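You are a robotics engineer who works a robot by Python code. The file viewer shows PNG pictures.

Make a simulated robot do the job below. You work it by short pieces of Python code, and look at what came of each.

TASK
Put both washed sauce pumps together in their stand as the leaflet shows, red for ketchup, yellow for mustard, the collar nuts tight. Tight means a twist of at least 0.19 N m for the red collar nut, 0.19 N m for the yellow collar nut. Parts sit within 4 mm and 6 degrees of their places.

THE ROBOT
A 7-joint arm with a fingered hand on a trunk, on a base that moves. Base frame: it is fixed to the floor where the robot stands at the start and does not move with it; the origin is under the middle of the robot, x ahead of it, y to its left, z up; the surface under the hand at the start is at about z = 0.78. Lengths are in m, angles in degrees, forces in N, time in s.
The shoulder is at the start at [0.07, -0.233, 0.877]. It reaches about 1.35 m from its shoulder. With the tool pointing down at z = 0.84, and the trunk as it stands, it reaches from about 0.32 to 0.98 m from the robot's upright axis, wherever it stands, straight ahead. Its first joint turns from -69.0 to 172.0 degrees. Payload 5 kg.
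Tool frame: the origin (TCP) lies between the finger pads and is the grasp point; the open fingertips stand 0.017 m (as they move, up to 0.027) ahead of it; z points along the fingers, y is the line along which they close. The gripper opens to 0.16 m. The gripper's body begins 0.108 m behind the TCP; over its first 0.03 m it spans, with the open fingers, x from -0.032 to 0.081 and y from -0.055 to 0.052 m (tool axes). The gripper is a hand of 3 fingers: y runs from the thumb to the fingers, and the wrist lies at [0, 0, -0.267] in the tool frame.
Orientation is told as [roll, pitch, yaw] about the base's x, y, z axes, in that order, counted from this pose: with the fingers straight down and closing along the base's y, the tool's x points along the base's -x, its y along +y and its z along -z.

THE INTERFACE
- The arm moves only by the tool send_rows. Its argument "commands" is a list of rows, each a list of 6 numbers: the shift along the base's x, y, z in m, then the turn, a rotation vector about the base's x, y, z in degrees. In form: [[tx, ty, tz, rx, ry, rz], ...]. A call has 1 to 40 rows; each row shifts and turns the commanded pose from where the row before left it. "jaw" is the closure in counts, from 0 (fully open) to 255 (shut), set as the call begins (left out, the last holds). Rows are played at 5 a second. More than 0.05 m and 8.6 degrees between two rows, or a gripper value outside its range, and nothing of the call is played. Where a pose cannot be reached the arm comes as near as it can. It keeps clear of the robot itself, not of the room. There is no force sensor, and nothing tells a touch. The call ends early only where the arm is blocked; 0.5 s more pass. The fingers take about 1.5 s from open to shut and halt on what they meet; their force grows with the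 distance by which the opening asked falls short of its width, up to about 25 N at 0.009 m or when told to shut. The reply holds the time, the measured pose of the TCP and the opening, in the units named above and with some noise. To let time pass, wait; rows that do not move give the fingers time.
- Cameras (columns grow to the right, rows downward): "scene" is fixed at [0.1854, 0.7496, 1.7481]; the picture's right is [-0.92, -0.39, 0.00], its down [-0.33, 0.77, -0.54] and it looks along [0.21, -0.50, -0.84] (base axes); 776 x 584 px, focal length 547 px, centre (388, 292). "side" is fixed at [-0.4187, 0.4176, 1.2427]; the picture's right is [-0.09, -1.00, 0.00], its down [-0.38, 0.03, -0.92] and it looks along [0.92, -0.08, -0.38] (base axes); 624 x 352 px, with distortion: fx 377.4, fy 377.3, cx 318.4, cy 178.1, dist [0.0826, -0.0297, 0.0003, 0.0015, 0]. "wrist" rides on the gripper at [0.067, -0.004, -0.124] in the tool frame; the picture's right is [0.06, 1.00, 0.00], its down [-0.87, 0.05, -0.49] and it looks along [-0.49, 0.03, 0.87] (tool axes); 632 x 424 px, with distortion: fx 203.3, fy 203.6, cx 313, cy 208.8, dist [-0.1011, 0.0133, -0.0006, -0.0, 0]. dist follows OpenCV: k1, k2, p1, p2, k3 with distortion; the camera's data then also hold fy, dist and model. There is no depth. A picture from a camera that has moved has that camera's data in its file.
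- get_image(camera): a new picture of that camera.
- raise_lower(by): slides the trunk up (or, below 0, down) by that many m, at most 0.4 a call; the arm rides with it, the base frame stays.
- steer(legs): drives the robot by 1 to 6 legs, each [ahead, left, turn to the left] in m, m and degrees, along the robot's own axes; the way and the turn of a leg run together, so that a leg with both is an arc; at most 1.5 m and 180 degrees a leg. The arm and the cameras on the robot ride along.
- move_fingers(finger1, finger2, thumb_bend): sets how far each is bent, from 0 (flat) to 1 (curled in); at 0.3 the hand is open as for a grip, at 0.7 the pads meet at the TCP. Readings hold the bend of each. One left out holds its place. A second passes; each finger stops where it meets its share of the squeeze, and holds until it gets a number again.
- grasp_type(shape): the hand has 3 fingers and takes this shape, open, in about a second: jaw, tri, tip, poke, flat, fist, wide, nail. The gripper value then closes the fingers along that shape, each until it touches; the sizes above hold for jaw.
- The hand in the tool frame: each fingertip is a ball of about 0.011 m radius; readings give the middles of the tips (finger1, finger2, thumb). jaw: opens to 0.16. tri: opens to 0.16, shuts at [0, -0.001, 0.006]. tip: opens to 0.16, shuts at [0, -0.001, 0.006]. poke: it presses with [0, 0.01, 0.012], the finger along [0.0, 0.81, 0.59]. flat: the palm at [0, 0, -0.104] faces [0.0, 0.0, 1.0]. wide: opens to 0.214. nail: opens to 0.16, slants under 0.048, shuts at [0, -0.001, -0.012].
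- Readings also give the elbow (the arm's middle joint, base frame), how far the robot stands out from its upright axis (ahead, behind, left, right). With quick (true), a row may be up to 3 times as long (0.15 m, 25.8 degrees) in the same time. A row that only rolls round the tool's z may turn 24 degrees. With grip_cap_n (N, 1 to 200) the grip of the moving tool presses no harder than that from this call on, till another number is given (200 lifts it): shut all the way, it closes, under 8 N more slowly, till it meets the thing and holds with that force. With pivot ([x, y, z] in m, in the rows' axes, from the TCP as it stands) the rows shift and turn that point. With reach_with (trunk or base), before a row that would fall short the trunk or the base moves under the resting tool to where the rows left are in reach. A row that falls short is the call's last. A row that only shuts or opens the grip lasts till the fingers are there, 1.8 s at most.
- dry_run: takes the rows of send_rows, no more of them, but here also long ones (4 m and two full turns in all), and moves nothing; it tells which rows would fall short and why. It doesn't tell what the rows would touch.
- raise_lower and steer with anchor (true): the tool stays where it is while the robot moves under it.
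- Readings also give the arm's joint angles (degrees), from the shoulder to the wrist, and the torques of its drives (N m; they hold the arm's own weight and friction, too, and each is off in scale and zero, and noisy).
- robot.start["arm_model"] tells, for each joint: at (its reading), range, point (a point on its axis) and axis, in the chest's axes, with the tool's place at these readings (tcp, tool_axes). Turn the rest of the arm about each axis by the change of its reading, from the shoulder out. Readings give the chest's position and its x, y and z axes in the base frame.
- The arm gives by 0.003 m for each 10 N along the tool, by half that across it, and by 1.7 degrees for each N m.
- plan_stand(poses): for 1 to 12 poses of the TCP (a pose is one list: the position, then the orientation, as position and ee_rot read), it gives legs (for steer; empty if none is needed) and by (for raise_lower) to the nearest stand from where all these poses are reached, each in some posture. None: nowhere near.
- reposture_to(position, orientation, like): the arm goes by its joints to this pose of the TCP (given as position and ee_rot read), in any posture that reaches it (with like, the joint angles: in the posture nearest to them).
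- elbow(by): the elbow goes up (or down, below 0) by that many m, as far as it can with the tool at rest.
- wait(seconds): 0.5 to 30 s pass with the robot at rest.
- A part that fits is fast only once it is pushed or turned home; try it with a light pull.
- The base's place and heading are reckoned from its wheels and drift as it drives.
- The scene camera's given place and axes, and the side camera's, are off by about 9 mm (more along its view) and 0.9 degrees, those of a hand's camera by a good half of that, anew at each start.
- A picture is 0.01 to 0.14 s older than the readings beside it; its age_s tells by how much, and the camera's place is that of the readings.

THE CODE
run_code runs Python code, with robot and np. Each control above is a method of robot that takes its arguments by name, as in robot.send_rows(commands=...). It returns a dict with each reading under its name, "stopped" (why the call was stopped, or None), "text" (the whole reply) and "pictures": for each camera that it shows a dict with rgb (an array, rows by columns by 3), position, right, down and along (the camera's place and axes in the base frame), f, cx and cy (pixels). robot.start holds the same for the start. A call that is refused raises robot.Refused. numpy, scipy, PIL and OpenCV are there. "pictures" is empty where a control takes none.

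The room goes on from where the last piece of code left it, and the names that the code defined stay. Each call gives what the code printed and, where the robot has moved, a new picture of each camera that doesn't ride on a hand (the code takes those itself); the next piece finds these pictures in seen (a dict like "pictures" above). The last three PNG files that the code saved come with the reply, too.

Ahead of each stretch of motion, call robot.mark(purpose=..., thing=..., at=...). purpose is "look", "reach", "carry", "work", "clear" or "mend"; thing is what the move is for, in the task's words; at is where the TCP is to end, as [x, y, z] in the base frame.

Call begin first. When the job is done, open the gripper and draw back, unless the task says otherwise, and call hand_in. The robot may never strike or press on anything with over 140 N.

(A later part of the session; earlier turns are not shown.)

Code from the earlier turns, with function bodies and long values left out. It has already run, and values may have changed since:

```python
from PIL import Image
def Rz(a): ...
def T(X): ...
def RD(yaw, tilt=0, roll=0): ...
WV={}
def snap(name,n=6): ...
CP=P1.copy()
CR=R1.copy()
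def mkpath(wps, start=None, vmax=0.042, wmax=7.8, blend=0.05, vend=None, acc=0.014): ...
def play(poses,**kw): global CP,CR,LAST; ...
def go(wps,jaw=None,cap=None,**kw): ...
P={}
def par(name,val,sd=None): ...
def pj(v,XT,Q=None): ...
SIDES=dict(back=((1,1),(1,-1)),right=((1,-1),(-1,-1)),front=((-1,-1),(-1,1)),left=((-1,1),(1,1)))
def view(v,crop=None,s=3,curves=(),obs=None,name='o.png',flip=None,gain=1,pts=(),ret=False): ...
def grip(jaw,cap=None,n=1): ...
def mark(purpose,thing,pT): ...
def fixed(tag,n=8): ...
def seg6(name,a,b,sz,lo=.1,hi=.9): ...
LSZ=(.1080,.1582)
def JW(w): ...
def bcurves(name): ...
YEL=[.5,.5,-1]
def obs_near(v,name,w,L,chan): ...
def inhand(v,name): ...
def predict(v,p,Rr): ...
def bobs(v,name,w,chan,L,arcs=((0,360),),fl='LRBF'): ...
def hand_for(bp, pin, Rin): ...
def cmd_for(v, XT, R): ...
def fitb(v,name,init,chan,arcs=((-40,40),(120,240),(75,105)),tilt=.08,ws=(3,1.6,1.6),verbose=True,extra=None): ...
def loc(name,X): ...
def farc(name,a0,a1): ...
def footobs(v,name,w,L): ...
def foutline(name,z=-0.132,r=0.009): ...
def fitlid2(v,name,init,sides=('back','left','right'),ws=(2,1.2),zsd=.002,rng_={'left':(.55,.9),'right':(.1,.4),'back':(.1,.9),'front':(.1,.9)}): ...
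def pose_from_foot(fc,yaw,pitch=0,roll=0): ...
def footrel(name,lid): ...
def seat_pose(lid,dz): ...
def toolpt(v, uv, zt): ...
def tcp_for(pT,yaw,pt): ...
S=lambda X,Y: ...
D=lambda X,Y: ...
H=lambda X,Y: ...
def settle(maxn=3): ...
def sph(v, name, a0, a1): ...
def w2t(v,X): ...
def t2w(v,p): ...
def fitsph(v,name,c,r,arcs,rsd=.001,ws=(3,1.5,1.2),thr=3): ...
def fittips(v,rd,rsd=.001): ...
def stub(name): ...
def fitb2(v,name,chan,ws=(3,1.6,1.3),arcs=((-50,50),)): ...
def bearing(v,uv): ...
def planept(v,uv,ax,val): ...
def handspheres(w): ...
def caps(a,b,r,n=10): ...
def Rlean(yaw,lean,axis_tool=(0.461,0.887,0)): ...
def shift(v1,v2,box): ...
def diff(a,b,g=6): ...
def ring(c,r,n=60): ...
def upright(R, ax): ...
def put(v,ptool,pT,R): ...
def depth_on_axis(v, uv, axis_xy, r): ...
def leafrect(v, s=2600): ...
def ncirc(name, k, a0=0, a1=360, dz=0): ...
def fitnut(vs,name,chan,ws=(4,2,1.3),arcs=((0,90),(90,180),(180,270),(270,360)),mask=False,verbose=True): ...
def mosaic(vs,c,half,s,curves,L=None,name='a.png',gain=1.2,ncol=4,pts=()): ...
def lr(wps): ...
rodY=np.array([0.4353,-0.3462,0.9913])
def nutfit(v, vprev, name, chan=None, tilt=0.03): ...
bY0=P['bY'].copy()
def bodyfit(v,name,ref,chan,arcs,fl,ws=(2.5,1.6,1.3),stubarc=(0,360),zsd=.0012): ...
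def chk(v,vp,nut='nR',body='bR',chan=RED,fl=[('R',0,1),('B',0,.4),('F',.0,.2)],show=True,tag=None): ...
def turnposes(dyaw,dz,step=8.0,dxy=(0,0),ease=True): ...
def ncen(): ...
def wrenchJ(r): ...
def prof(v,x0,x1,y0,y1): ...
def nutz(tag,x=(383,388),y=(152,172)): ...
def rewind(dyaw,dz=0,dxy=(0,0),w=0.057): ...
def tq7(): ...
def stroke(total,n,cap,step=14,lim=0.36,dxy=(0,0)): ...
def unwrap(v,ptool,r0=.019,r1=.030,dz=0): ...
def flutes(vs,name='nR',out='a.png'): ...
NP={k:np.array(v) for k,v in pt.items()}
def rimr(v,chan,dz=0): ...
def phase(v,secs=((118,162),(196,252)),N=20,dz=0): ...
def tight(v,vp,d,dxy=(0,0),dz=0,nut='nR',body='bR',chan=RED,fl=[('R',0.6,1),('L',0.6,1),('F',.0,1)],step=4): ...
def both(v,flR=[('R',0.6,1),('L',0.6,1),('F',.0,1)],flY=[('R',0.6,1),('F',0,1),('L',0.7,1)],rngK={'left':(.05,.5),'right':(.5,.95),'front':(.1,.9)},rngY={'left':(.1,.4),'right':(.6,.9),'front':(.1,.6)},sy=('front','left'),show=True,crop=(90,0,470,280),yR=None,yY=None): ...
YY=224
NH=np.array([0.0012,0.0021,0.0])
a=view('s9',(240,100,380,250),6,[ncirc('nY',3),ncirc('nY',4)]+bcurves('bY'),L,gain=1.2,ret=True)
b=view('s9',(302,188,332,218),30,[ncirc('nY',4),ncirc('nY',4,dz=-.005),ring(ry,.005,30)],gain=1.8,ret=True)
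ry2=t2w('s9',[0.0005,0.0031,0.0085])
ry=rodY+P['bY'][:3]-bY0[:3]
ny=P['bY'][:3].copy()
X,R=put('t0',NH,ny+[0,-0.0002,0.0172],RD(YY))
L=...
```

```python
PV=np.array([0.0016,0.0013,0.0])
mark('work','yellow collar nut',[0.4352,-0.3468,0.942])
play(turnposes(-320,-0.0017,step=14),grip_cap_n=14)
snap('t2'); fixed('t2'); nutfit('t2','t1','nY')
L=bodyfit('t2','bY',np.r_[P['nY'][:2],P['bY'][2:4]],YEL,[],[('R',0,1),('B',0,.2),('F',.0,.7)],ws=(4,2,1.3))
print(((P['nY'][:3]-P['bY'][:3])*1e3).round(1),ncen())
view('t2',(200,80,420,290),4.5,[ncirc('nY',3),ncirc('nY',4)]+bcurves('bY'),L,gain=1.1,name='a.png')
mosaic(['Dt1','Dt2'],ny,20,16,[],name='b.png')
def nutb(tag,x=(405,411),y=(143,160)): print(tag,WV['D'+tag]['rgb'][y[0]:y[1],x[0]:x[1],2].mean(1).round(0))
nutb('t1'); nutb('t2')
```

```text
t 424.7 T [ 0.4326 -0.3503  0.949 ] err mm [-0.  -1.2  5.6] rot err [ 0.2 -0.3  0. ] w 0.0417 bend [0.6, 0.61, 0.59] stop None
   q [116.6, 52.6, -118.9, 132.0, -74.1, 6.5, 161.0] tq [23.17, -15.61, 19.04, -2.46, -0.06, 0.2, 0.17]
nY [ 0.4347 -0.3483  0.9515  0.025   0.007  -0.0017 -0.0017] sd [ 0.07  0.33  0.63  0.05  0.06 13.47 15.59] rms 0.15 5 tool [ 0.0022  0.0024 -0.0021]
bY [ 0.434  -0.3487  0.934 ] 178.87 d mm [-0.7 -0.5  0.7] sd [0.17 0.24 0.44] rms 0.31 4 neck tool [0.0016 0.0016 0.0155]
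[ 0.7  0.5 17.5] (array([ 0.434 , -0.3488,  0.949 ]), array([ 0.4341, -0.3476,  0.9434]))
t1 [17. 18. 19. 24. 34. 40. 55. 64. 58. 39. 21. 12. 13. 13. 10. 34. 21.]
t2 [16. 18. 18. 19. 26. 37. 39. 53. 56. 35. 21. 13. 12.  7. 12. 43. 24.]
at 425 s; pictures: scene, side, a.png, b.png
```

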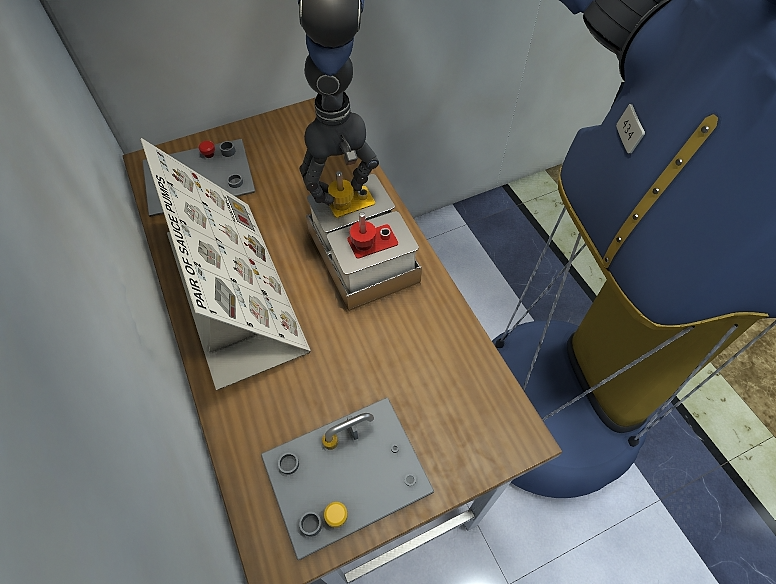

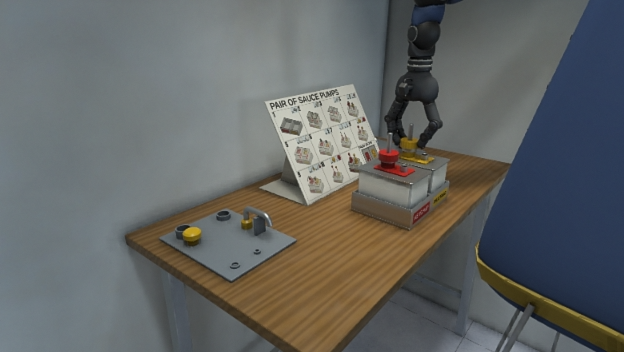

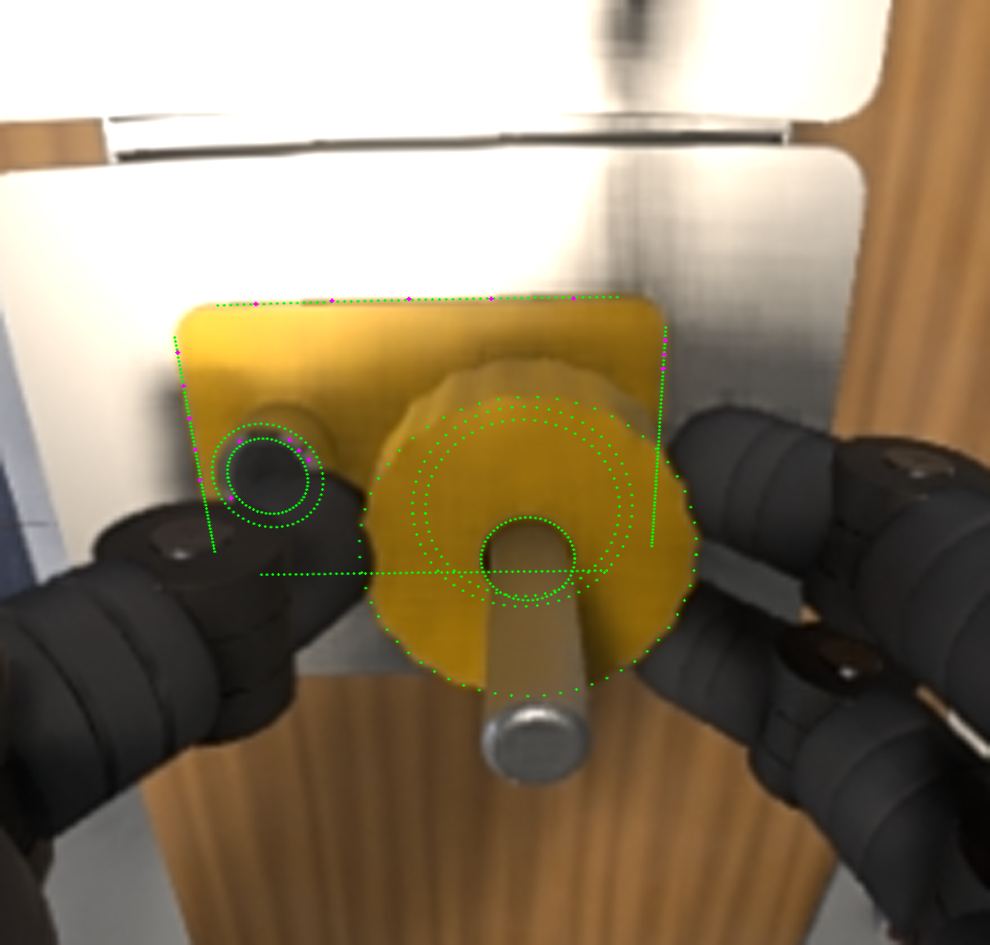

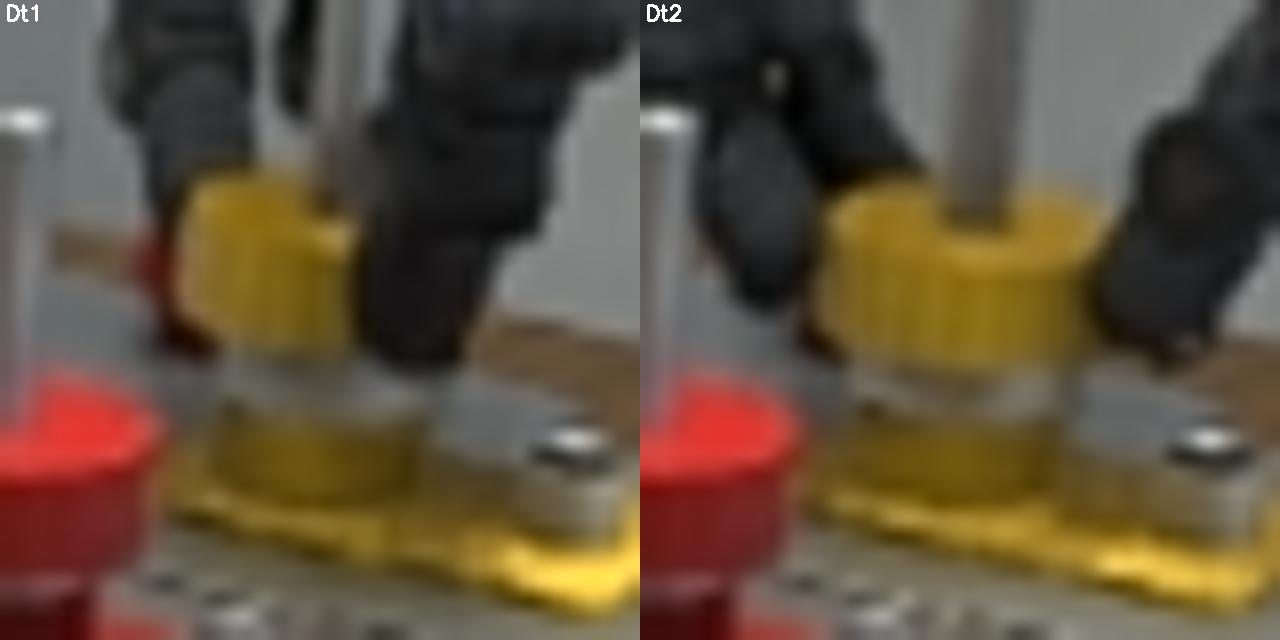

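```python
PITCH=0.003
rewind(320,0.001); 
def state(v,vp,near,nut='nY'):
    snap(v); 
    p=w2t(vp,P[nut][:3]); par(nut,np.r_[t2w(v,p),P[nut][3:5],0,0],[.004,.004,.003,.00005,.0001,.03,.03]); fitnut([v],nut,None,ws=(4,2,1.3)); NP[v]=w2t(v,P[nut][:3])
    fl={'a':[('R',0,.85),('B',0,.45),('F',.9,1),('L',.85,1)],'b':[('R',0,1),('B',0,.2),('F',.0,.7)],'c':[('R',0.6,1),('L',0.6,1),('F',.0,1)]}[near]
    L=bodyfit(v,'bY',np.r_[P[nut][:2],P['bY'][2:4]],YEL,[],fl,stubarc=None if near=='a' else (0,360),ws=(4,2,1.3))
    print('nut over neck',((P[nut][:3]-P['bY'][:3])*1e3).round(1),'phase',phase(v),phase(v,secs=((-40,40),))); return L
grip(255,8); state('t3','t2','a')
assert np.abs(NP['t3']-[0.001,0.002,-0.002]).max()<0.0035
PV=np.r_[NP['t3'][:2]+[0.0005,-0.0006],0]
stroke(320,1,7.5); state('t4','t3','b'); fixed('t4'); nutb('t4')
rewind(320,0.0003)
grip(255,8); state('t5','t4','a')
assert np.abs(NP['t5']-[0.001,0.002,-0.002]).max()<0.0035
PV=np.r_[NP['t5'][:2]+[0.0005,-0.0006],0]
stroke(320,1,7.5); L=state('t6','t5','b'); fixed('t6'); nutb('t6')
view('t6',(200,80,420,290),4.5,[ncirc('nY',3),ncirc('nY',4)]+bcurves('bY'),L,gain=1.1,name='a.png')
mosaic(['Dt2','Dt4','Dt6'],ny,20,13,[],name='b.png')
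```

```text
t 429.5 T [ 0.433  -0.3482  0.9488] err mm [ 1.  -0.4  4.4] rot err [ 0.1  0.3 -0.1] w 0.0567 bend [0.56, 0.56, 0.56] stop None
   q [122.6, 49.7, -127.6, 132.0, -68.1, 7.6, -158.3] tq [25.3, -16.49, 21.6, -3.44, 0.08, 0.23, 0.23]
t 430.9 T [ 0.4328 -0.3482  0.9484] err mm [ 0.8 -0.3  4. ] rot err [ 0.2  0.3 -0.4] w 0.041 bend [0.59, 0.6, 0.6] stop None
   q [122.5, 49.7, -127.6, 132.0, -68.1, 7.6, -158.0] tq [25.72, -16.49, 21.91, -4.4, -0.02, 0.12, 0.2]
   tips [[0.0152, 0.0315, 0.0067], [-0.0145, 0.0295, 0.0059], [0.0003, -0.0316, 0.0046]]
nY [ 0.4355 -0.3489  0.9498  0.025   0.007   0.0036 -0.0042] sd [ 0.23  0.27  0.65  0.05  0.07 14.35 14.66] rms 0.21 5 tool [ 0.0023  0.0031 -0.0031]
bY [ 0.4346 -0.3492  0.9332] 179.09 d mm [-1.  -0.3 -0.7] sd [0.17 0.2  0.56] rms 0.13 4 neck tool [0.0015 0.0027 0.0134]
nut over neck [ 1.   0.3 16.6] phase (1.3, 0.28) (0.7, 0.29)
t 436.5 T [ 0.4329 -0.3506  0.9458] err mm [-0.2 -0.4  4. ] rot err [ 0.1 -0.1  0. ] w 0.0408 bend [0.59, 0.6, 0.6] stop None
   q [115.8, 52.5, -118.8, 131.8, -74.2, 6.2, 161.0] tq [25.84, -13.82, 23.0, -2.06, 0.04, 0.51, 0.22]
nY [ 0.4361 -0.3481  0.9483  0.025   0.007  -0.0017  0.0002] sd [ 0.07  0.33  0.61  0.05  0.06 13.35 15.78] rms 0.18 5 tool [ 0.0025  0.0034 -0.0034]
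bY [ 0.4357 -0.3488  0.9335] 178.8 d mm [-0.4 -0.7  0.2] sd [0.17 0.26 0.43] rms 0.46 4 neck tool [0.0018 0.0031 0.0114]
nut over neck [ 0.4  0.7 14.8] phase (0.7, 0.24) (17.7, 0.3)
t4 [23. 18. 19. 19. 20. 28. 36. 38. 41. 27. 16. 13. 12.  6. 15. 41. 25.]
t 441.5 T [ 0.4307 -0.3485  0.9468] err mm [-1.3 -0.7  4.7] rot err [0.2 0.3 0.3] w 0.0576 bend [0.56, 0.56, 0.56] stop None
   q [122.7, 49.9, -127.8, 132.1, -68.0, 7.6, -158.7] tq [25.04, -16.68, 21.8, -3.43, -0.11, 0.33, 0.18]
t 442.9 T [ 0.4307 -0.3486  0.9466] err mm [-1.4 -0.8  4.5] rot err [0.2 0.3 0. ] w 0.0408 bend [0.58, 0.6, 0.6] stop None
   q [122.6, 49.9, -127.8, 132.1, -68.0, 7.6, -158.5] tq [25.36, -17.9, 21.51, -3.02, 0.22, 0.41, 0.2]
   tips [[0.0151, 0.0343, 0.0056], [-0.015, 0.0303, 0.0064], [0.0001, -0.0308, 0.0053]]
nY [ 0.4354 -0.3481  0.949   0.025   0.0069  0.0102  0.0032] sd [ 0.22  0.25  0.64  0.05  0.06 14.04 16.  ] rms 0.21 5 tool [ 0.0045  0.0037 -0.0018]
bY [ 0.4344 -0.3485  0.9342] 178.45 d mm [-1.1 -0.4  0.8] sd [0.17 0.22 0.52] rms 0.17 4 neck tool [0.0035 0.0034 0.0129]
nut over neck [ 1.1  0.4 14.7] phase (12.9, 0.32) (12.8, 0.21)
t 448.1 T [ 0.4326 -0.3527  0.9455] err mm [-1.5 -1.5  6.1] rot err [ 0.1  0.1 -0.2] w 0.0406 bend [0.58, 0.61, 0.6] stop None
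   q [114.8, 52.8, -118.1, 131.5, -74.6, 5.8, 160.8] tq [24.78, -15.66, 24.13, -1.67, 1.99, 0.52, 0.17]
nY [ 0.4382 -0.3474  0.9452  0.025   0.007  -0.0018 -0.0028] sd [ 0.07  0.3   0.61  0.05  0.06 13.73 15.77] rms 0.15 5 tool [ 0.006   0.0036 -0.0025]
bY [ 0.4373 -0.3482  0.933 ] 178.25 d mm [-0.8 -0.8 -1.3] sd [0.17 0.21 0.43] rms 0.51 4 neck tool [0.0051 0.0029 0.0098]
nut over neck [ 0.8  0.8 12.3] phase (9.5, 0.3) (7.5, 0.26)
t6 [34. 24. 15. 18. 17. 19. 25. 38. 22. 20. 13. 12. 11.  4. 12. 47. 30.]
at 448 s; pictures: scene, side, a.png, b.png
```

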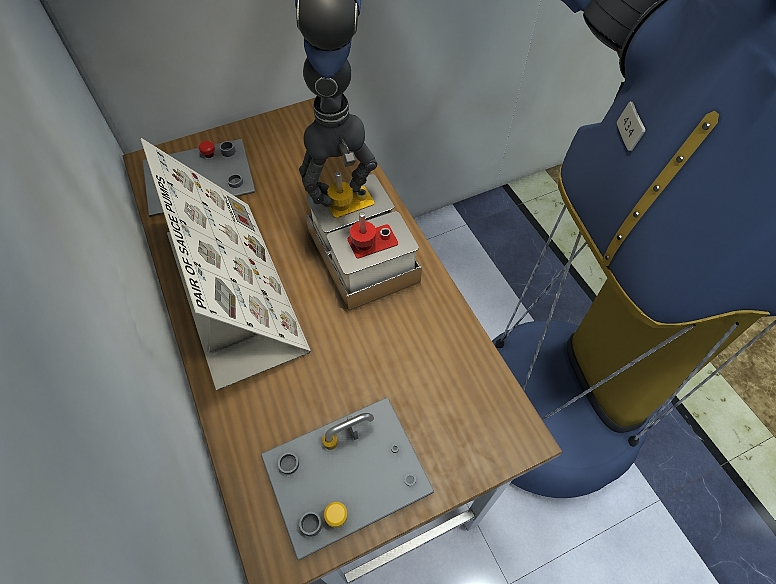

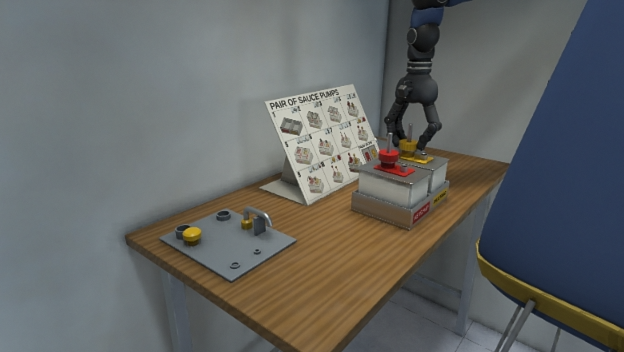

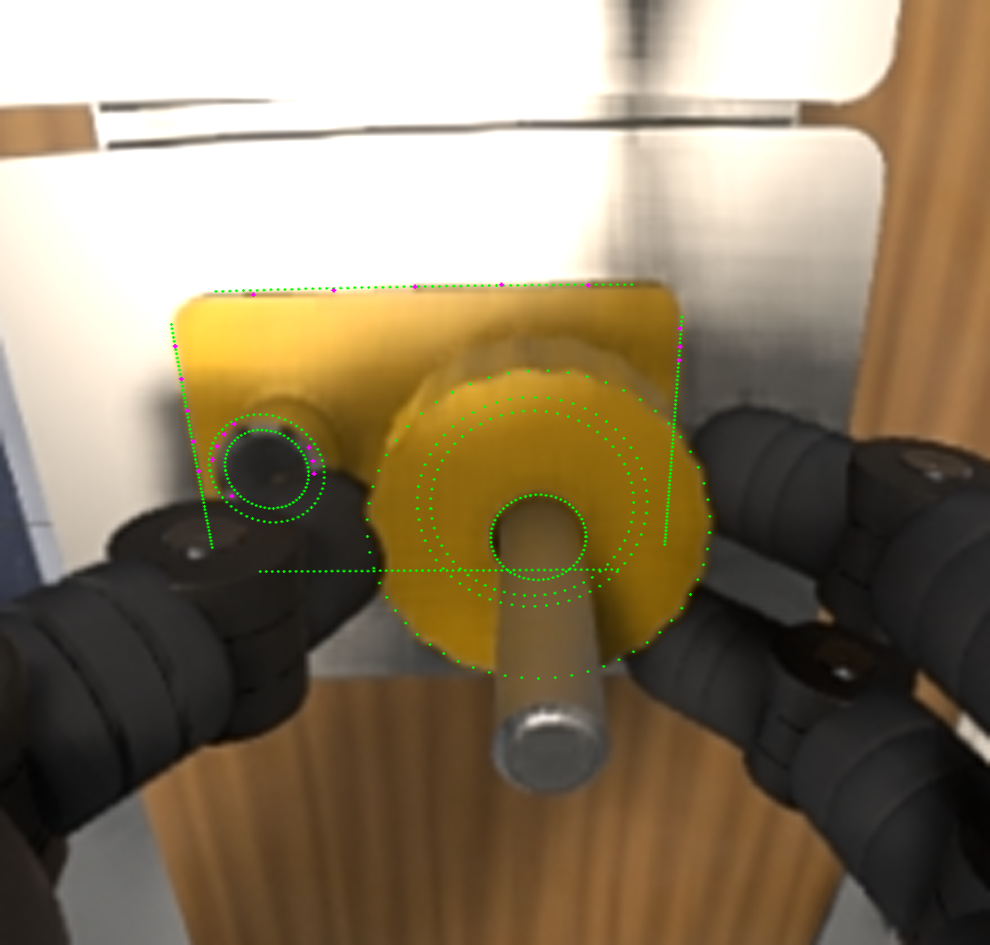

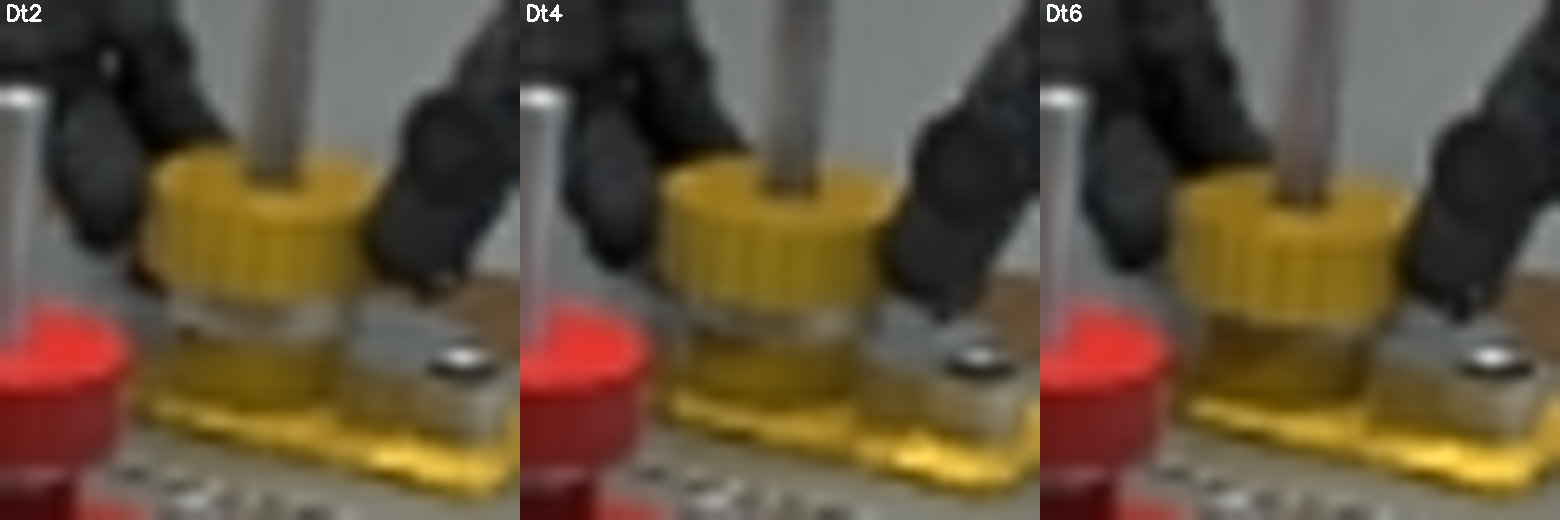

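```python
PV=np.array([0.003,0.003,0.0])
c=T(CP+CR@PV); print(c)
tgt=np.array([0.4365,-0.3480])
rewind(320,0.0003,dxy=tgt-c[:2])
grip(255,8); state('t7','t6','a')
assert np.abs(NP['t7']-[0.003,0.003,-0.002]).max()<0.0035
PV=np.r_[NP['t7'][:2]+[0.0005,-0.0006],0]
a=stroke(160,1,7.5,lim=0.31)
snap('t8'); nutfit('t8','t7','nY'); NP['t8']=w2t('t8',P['nY'][:3]); print(phase('t7'),phase('t8'),phase('t8',secs=((-40,40),)))
a=np.hstack([view(v,(260,130,380,250),7,gain=1.3,ret=True) for v in ('t7','t8')]); Image.fromarray(a).save('a.png')
```

```text
[ 0.4374 -0.3485  0.9394]
t 453.0 T [ 0.4321 -0.3476  0.9441] err mm [-0.2  0.3  4.4] rot err [0.2 0.2 0.4] w 0.0565 bend [0.56, 0.56, 0.56] stop None
   q [122.2, 49.7, -127.6, 132.1, -68.0, 7.2, -158.6] tq [25.02, -16.51, 21.79, -3.64, -0.07, 0.34, 0.17]
t 454.3 T [ 0.432  -0.3478  0.9438] err mm [-0.3  0.1  4.1] rot err [0.1 0.1 0.2] w 0.0405 bend [0.59, 0.61, 0.6] stop None
   q [122.2, 49.7, -127.6, 132.1, -68.0, 7.2, -158.4] tq [25.27, -17.17, 21.75, -3.03, 0.32, 0.4, 0.16]
   tips [[0.0155, 0.033, 0.008], [-0.0147, 0.0292, 0.0054], [-0.0007, -0.0319, 0.0043]]
nY [ 0.4364 -0.3476  0.9461  0.025   0.007   0.0077  0.0037] sd [ 0.23  0.26  0.67  0.05  0.07 14.22 16.1 ] rms 0.22 5 tool [ 0.0042  0.0037 -0.0017]
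bY [ 0.4353 -0.3482  0.9341] 179.06 d mm [-1.1 -0.5  1.1] sd [0.17 0.19 0.53] rms 0.2 4 neck tool [0.0031 0.0034 0.0104]
nut over neck [ 1.1  0.5 12.1] phase (3.8, 0.15) (2.9, 0.34)
t 457.4 T [ 0.4437 -0.3439  0.9424] err mm [1.1 0.1 4. ] rot err [0.4 0.2 0.1] w 0.0397 bend [0.58, 0.63, 0.6] stop None
   q [117.9, 50.4, -122.4, 130.7, -70.9, 6.5, 1.1] tq [25.58, -13.4, 20.19, -2.46, -1.32, 0.4, 0.36]
torque up 0.36 after 160.0
nY [ 0.4375 -0.348   0.9471  0.025   0.007   0.0064  0.0114] sd [ 0.14  0.41  0.9   0.05  0.09 19.95 20.29] rms 0.38 4 tool [ 0.0061  0.0035 -0.0052]
(3.8, 0.15) (6.1, 0.26) (4.7, 0.17)
at 457 s; pictures: scene, side, a.png
```

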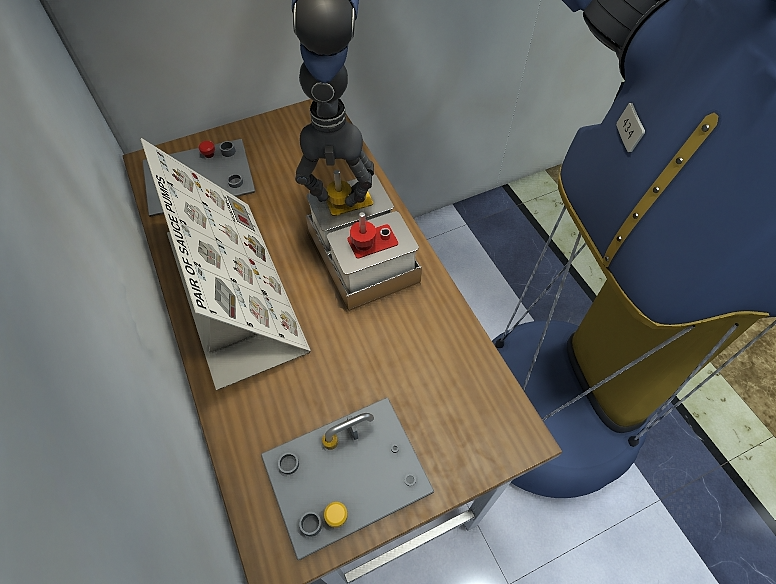

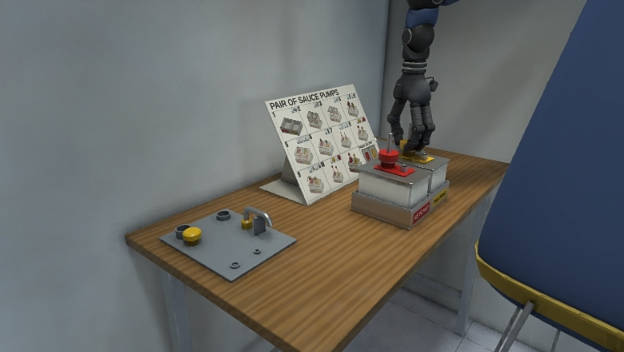

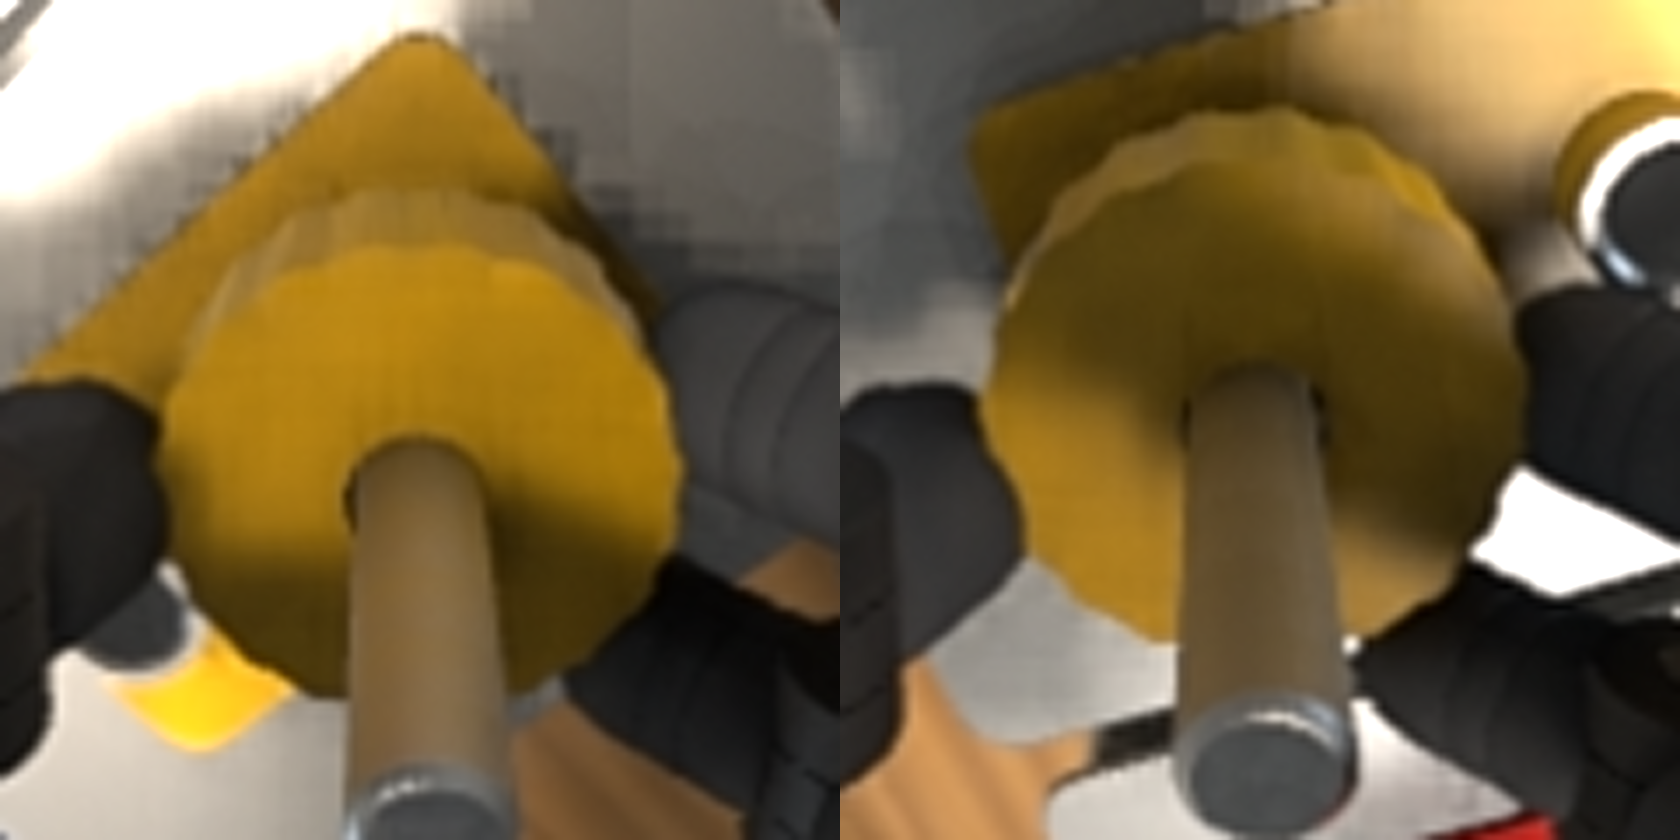

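```python
par('nY',np.r_[t2w('t8',[0.0105,0.0035,-0.002]),P['nY'][3:5],0,0],[.004,.004,.003,.00005,.0001,.03,.03]); L=fitnut(['t8'],'nY',None,ws=(4,2,1.3)); NP['t8']=w2t('t8',P['nY'][:3])
L+=bodyfit('t8','bY',np.r_[P['nY'][:2],0.934,bY0[3]-0.04],YEL,[],[('L',0,1),('B',.7,1),('F',.4,1)],ws=(4,2,1.3))
print('nut over neck',((P['nY'][:3]-P['bY'][:3])*1e3).round(1),phase('t8'),phase('t8',secs=((-40,40),)))
L+=fitlid2('t8','lidY6',P['lidY6'],sides=('front','left','right'),ws=(5,2,1.2),rng_={'left':(.05,.6),'right':(.6,.95),'front':(.1,.9)})
view('t8',(150,30,520,300),3.6,[ncirc('nY',3)]+bcurves('bY')+[seg6('lidY6',*SIDES[k],LSZ,0,1) for k in SIDES],L,gain=1.0,name='a.png')
fixed('t8')
a=np.hstack([view('Sq5',(300,165,430,315),6,ret=True),view('St8',(300,165,430,315),6,ret=True)]); Image.fromarray(a).save('b.png')
```

```text
nY [ 0.4356 -0.3533  0.9437  0.025   0.007  -0.0021  0.0071] sd [ 0.14  0.27  0.65  0.05  0.08 14.95 18.25] rms 0.24 5 tool [ 0.0116  0.003  -0.0019]
bY [ 0.4353 -0.3522  0.9331] 175.5 d mm [-0.3  1.  -0.9] sd [0.14 0.32 0.39] rms 0.5 4 neck tool [0.0109 0.0036 0.0087]
nut over neck [ 0.3 -1.  10.6] (3.2, 0.34) (1.7, 0.17)
lidY6 [ 0.4154 -0.351   0.9022] 87.52 [0.0001 0.0002 0.0002] 3 0.19
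at 457 s; pictures: a.png, b.png
```

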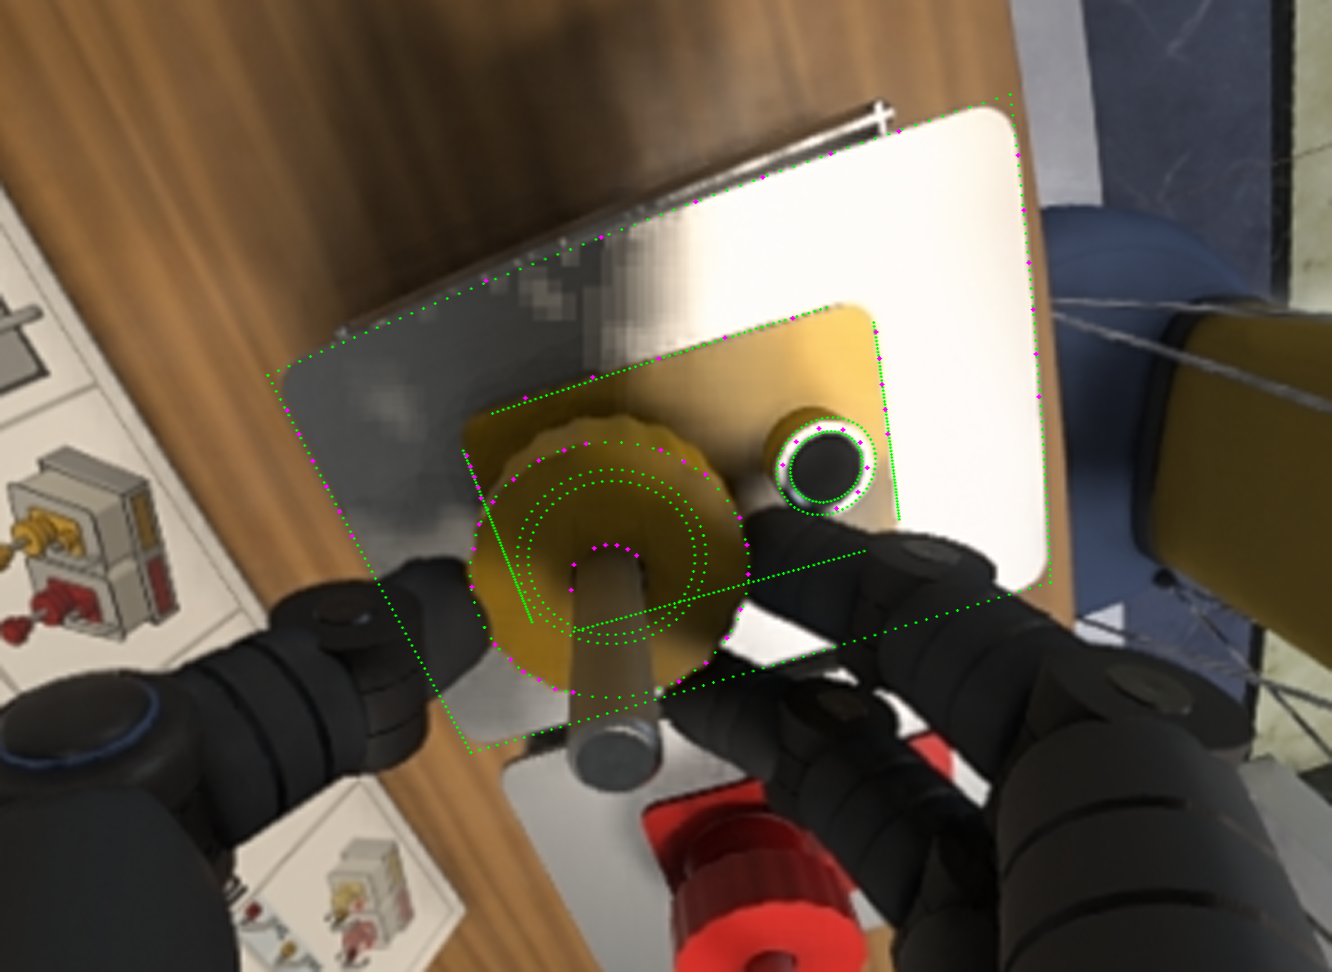

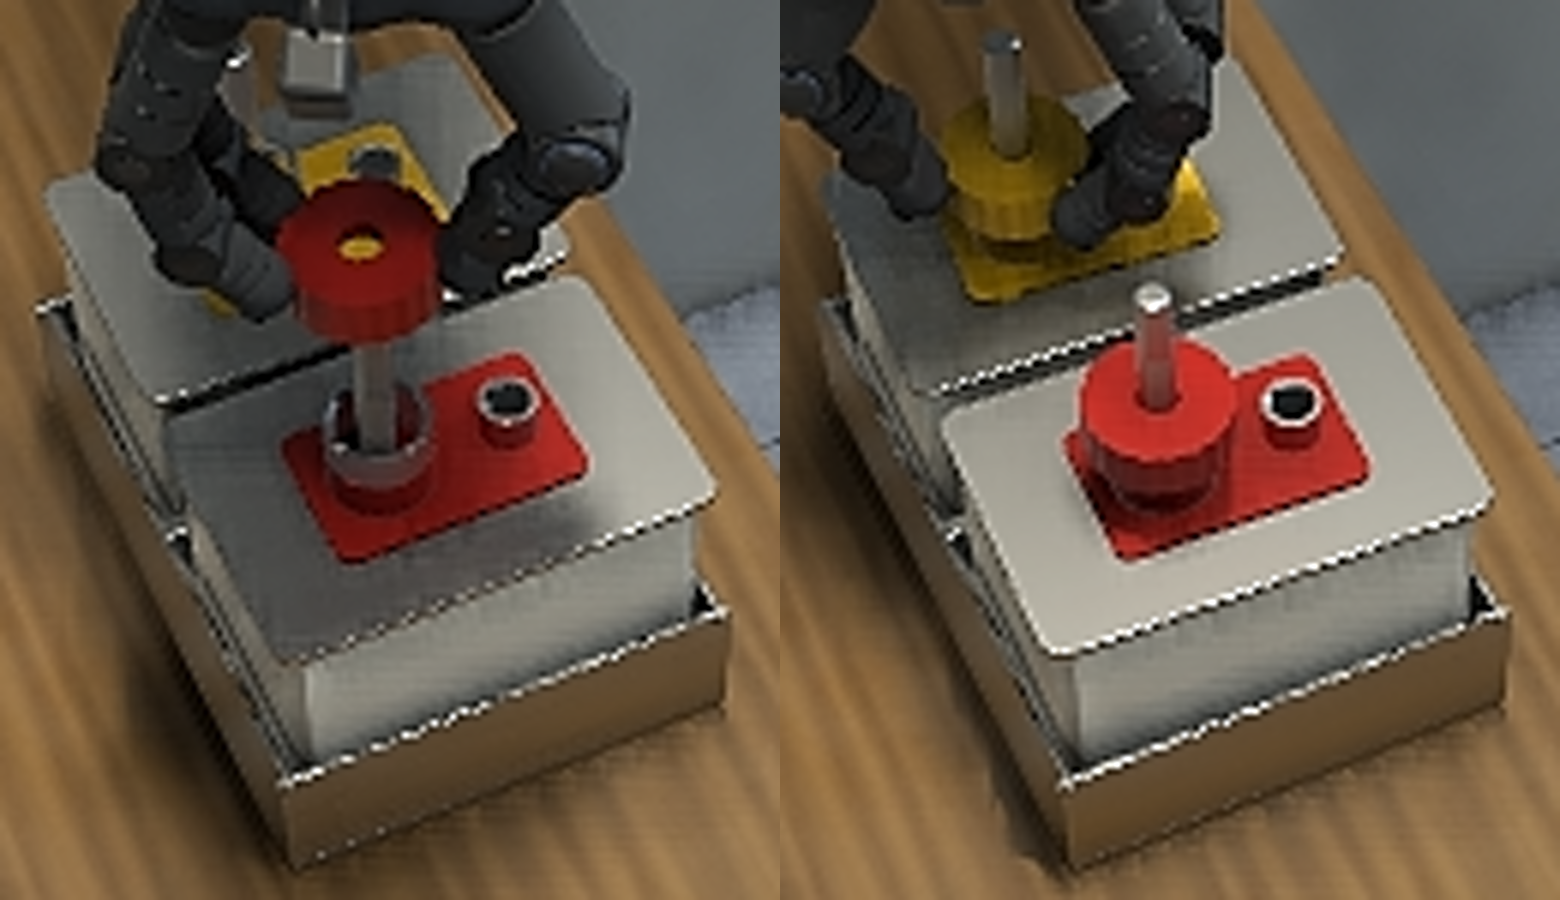

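```python
X,R=put('t8',np.array([0.0036,0.003,-0.0025]),P['nY'][:3],RD(64)); print(T(X-CP))
play([(CP,CR)]+mkpath([(X,R,0.005)]),jaw=JW(0.054))
def nutat(v,p,nut='nY'):
    par(nut,np.r_[t2w(v,p),P[nut][3:5],0,0],[.004,.004,.003,.00005,.0001,.03,.03]); L=fitnut([v],nut,None,ws=(4,2,1.3)); NP[v]=w2t(v,P[nut][:3]); return L
snap('t9'); nutat('t9',[0.003,0.003,-0.0025])
assert np.abs(NP['t9']-[0.003,0.003,-0.0025]).max()<0.0025
grip(255,200); settle(); snap('u0'); nutat('u0',NP['t9']); print(phase('u0'),phase('u0',secs=((-40,40),)),tq7())
PV=np.r_[NP['u0'][:2]+[0.0005,-0.0006],0]
FLY=[('L',0,1),('B',.7,1),('F',.4,1)]
tight('u1','u0',11,dz=-0.0008,nut='nY',body='bY',chan=YEL,fl=FLY)
```

```text
[-0.0034 -0.0073 -0.0006]
t 459.0 T [ 0.4395 -0.3516  0.94  ] err mm [ 0.3 -0.3  2.3] rot err [0.1 0.  0.5] w 0.0537 bend [0.57, 0.57, 0.56] stop None
   q [118.1, 51.2, -122.7, 131.1, -71.5, 5.9, 0.7] tq [26.25, -14.83, 22.26, -2.41, -0.13, 0.36, 0.17]
nY [ 0.435  -0.3522  0.9455  0.025   0.007  -0.0127  0.0041] sd [ 0.14  0.31  0.62  0.05  0.06 14.2  14.87] rms 0.21 5 tool [ 0.0018  0.0026 -0.0032]
t 460.1 T [ 0.4394 -0.3516  0.9396] err mm [ 0.2 -0.4  1.9] rot err [0.1 0.1 0.5] w 0.0419 bend [0.6, 0.61, 0.59] stop None
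   q [118.1, 51.1, -122.8, 131.1, -71.5, 5.9, 0.7] tq [26.23, -15.96, 22.83, -3.24, 0.11, 0.3, 0.16]
   tips [[0.0145, 0.0298, 0.006], [-0.0151, 0.0289, 0.0061], [0.0005, -0.0327, 0.0041]]
   settle 0.0411 [[0.0151, 0.0301, 0.0057], [-0.0151, 0.0289, 0.0061], [-0.0004, -0.0309, 0.0043]] [ 0.3 -0.3  1.9]
   settle 0.0411 [[0.0151, 0.0301, 0.0057], [-0.0151, 0.0289, 0.0061], [-0.0004, -0.0309, 0.0043]] [ 0.3 -0.3  1.9]
nY [ 0.4352 -0.352   0.9453  0.025   0.007  -0.0081  0.004 ] sd [ 0.14  0.32  0.64  0.05  0.06 13.82 15.72] rms 0.18 5 tool [ 0.0015  0.0025 -0.0034]
(2.2, 0.21) (2.3, 0.35) 0.2
t 462.1 T [ 0.4378 -0.3517  0.9415] err mm [-1.5  0.1  4.6] rot err [ 0.2 -0.1  0.8] w 0.041 bend [0.6, 0.61, 0.6] stop None
   q [118.4, 51.1, -123.0, 131.1, -71.4, 6.1, 11.3] tq [25.28, -16.14, 22.89, -2.52, 0.74, 0.22, 0.54]
nY [ 0.4372 -0.3523  0.9442  0.025   0.007  -0.0066  0.0187] sd [ 0.22  0.29  0.67  0.05  0.08 14.23 17.23] rms 0.28 5 tool [ 0.0014  0.0023 -0.0033]
phase (2.2, 0.21) (17.7, 0.23) (0.3, 0.3) (16.4, 0.15) hand yaw 53.7 tq7 0.54 [[0.0151, 0.0301, 0.0057], [-0.0151, 0.0289, 0.0061], [-0.0004, -0.0309, 0.0043]]
bY [ 0.4373 -0.3518  0.9335] 174.51 d mm [ 0.   0.5 -1.5] sd [0.12 0.24 0.38] rms 0.3 4 neck tool [0.001  0.0026 0.0073]
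stand (array([-0.01, -0.01]), 0.888) (array([ 0.07, -0.05]), 0.924)
at 462 s; pictures: scene, side, a.png
```

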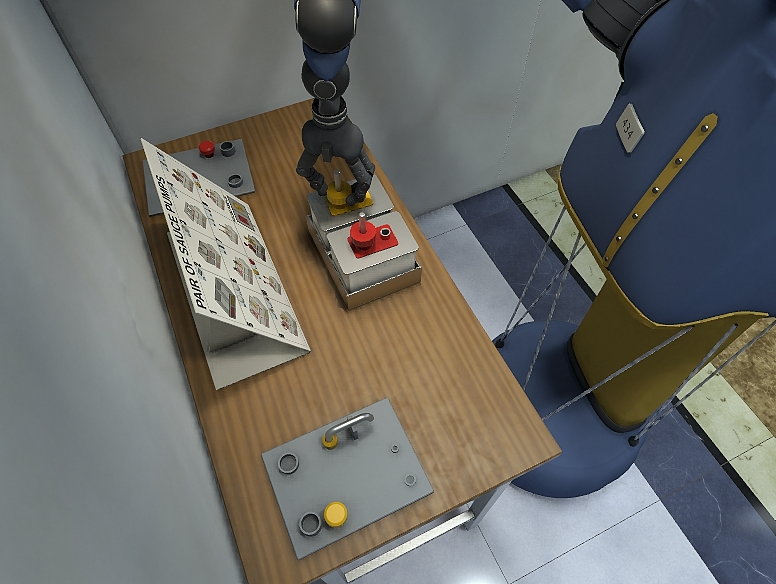

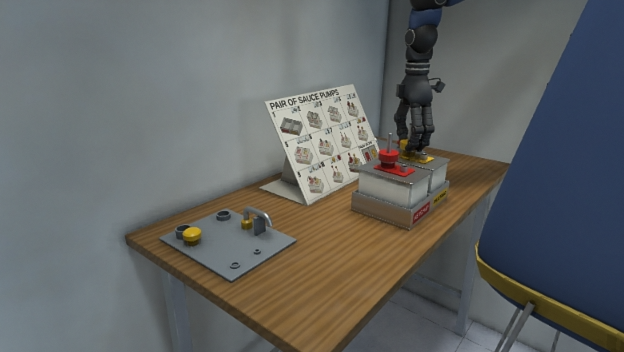

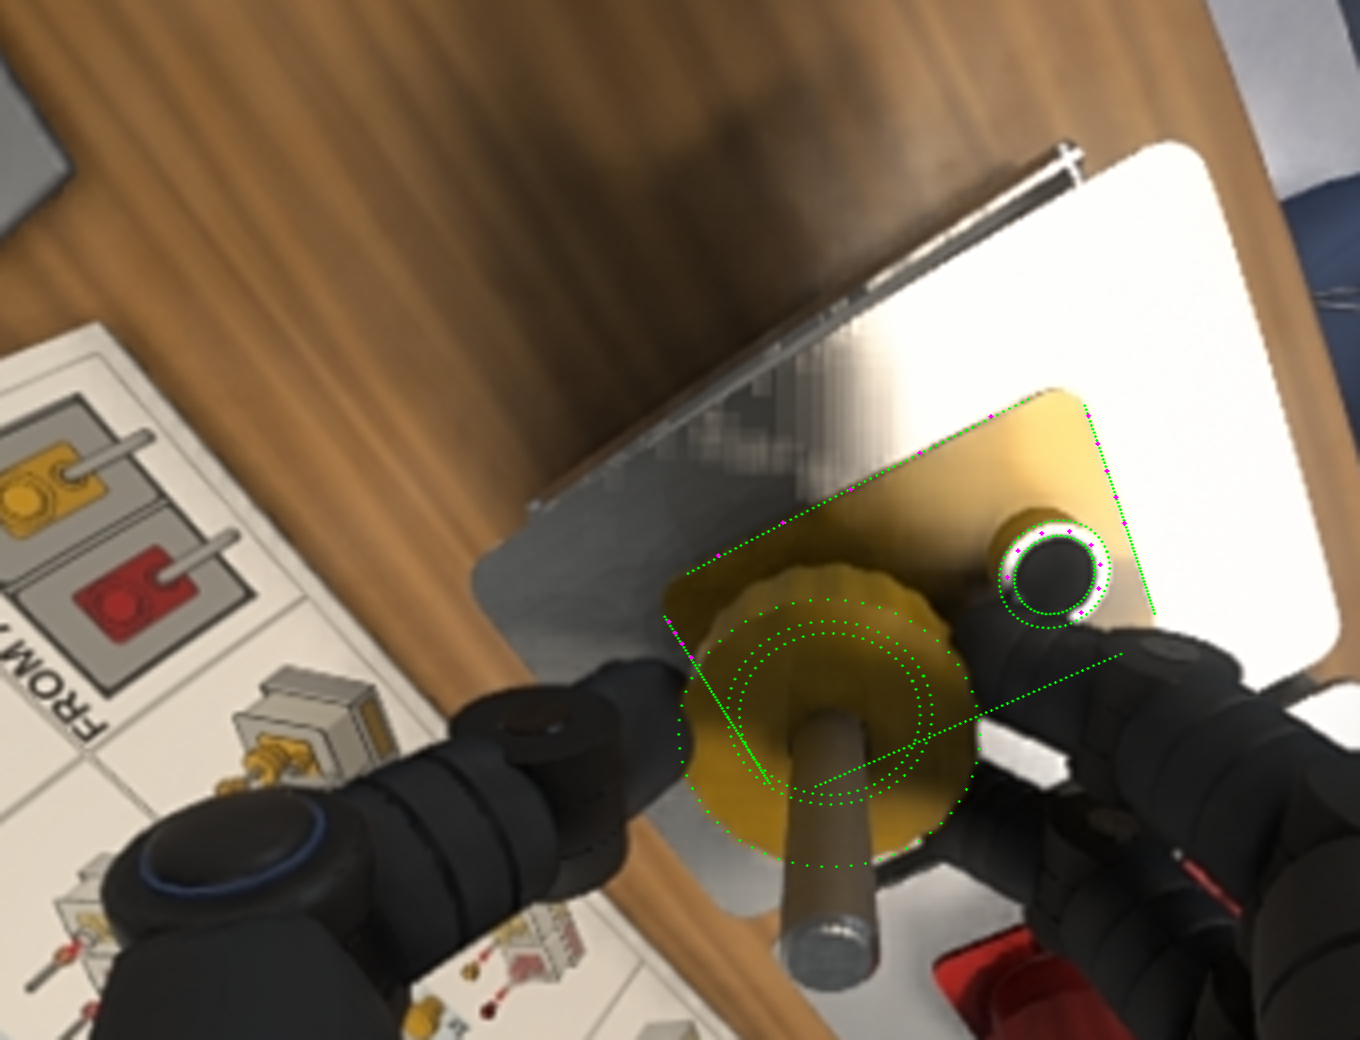

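```python
tight('u2','u1',3.5,nut='nY',body='bY',chan=YEL,fl=FLY)
RGY={'left':(.05,.8),'right':(.6,.95),'front':(.1,.9)}
L=fitlid2('u2','lidY6',P['lidY6'],sides=('front','left','right'),ws=(5,2,1.2),rng_=RGY)
def relb(b,l):
    a=P[l][3]-np.pi/2; d=Rz(-np.degrees(a))@(P[b][:3]-P[l][:3]); print('neck in lid frame mm',(d*1e3).round(1),'body yaw vs lid',round(np.degrees(P[b][3]-P[l][3])-90,2))
relb('bY','lidY6')
view('u2',(150,30,520,300),3.6,[ncirc('nY',3)]+bcurves('bY')+[seg6('lidY6',*SIDES[k],LSZ,0,1) for k in SIDES],L,gain=1.0,name='a.png')
```

```text
t 462.7 T [ 0.4378 -0.352   0.9415] err mm [-1.5 -0.   4.6] rot err [0.3 0.3 0.7] w 0.041 bend [0.6, 0.61, 0.6] stop None
   q [118.1, 51.2, -122.7, 130.9, -71.6, 6.4, 14.6] tq [25.08, -15.04, 23.18, -3.29, 0.81, 0.3, 0.56]
nY [ 0.4361 -0.3529  0.9446  0.025   0.007  -0.0015 -0.0063] sd [ 0.23  0.3   0.68  0.05  0.08 13.84 16.83] rms 0.28 5 tool [ 0.0015  0.0025 -0.0035]
phase (17.7, 0.23) (17.5, 0.21) (17.1, 0.32) (17.7, 0.23) hand yaw 50.1 tq7 0.56 [[0.0151, 0.0301, 0.0057], [-0.0151, 0.0289, 0.0061], [-0.0004, -0.0309, 0.0043]]
bY [ 0.4364 -0.3525  0.9339] 174.07 d mm [ 0.2  0.4 -1.1] sd [0.11 0.2  0.37] rms 0.25 4 neck tool [0.001  0.0025 0.0072]
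stand (array([-0.03, -0.  ]), 0.887) (array([ 0.08, -0.05]), 0.931)
lidY6 [ 0.416  -0.3508  0.9029] 87.0 [0.0001 0.0001 0.0002] 3 0.14
neck in lid frame mm [20.4 -0.7 31. ] body yaw vs lid -2.93
at 463 s; pictures: scene, side, a.png
```

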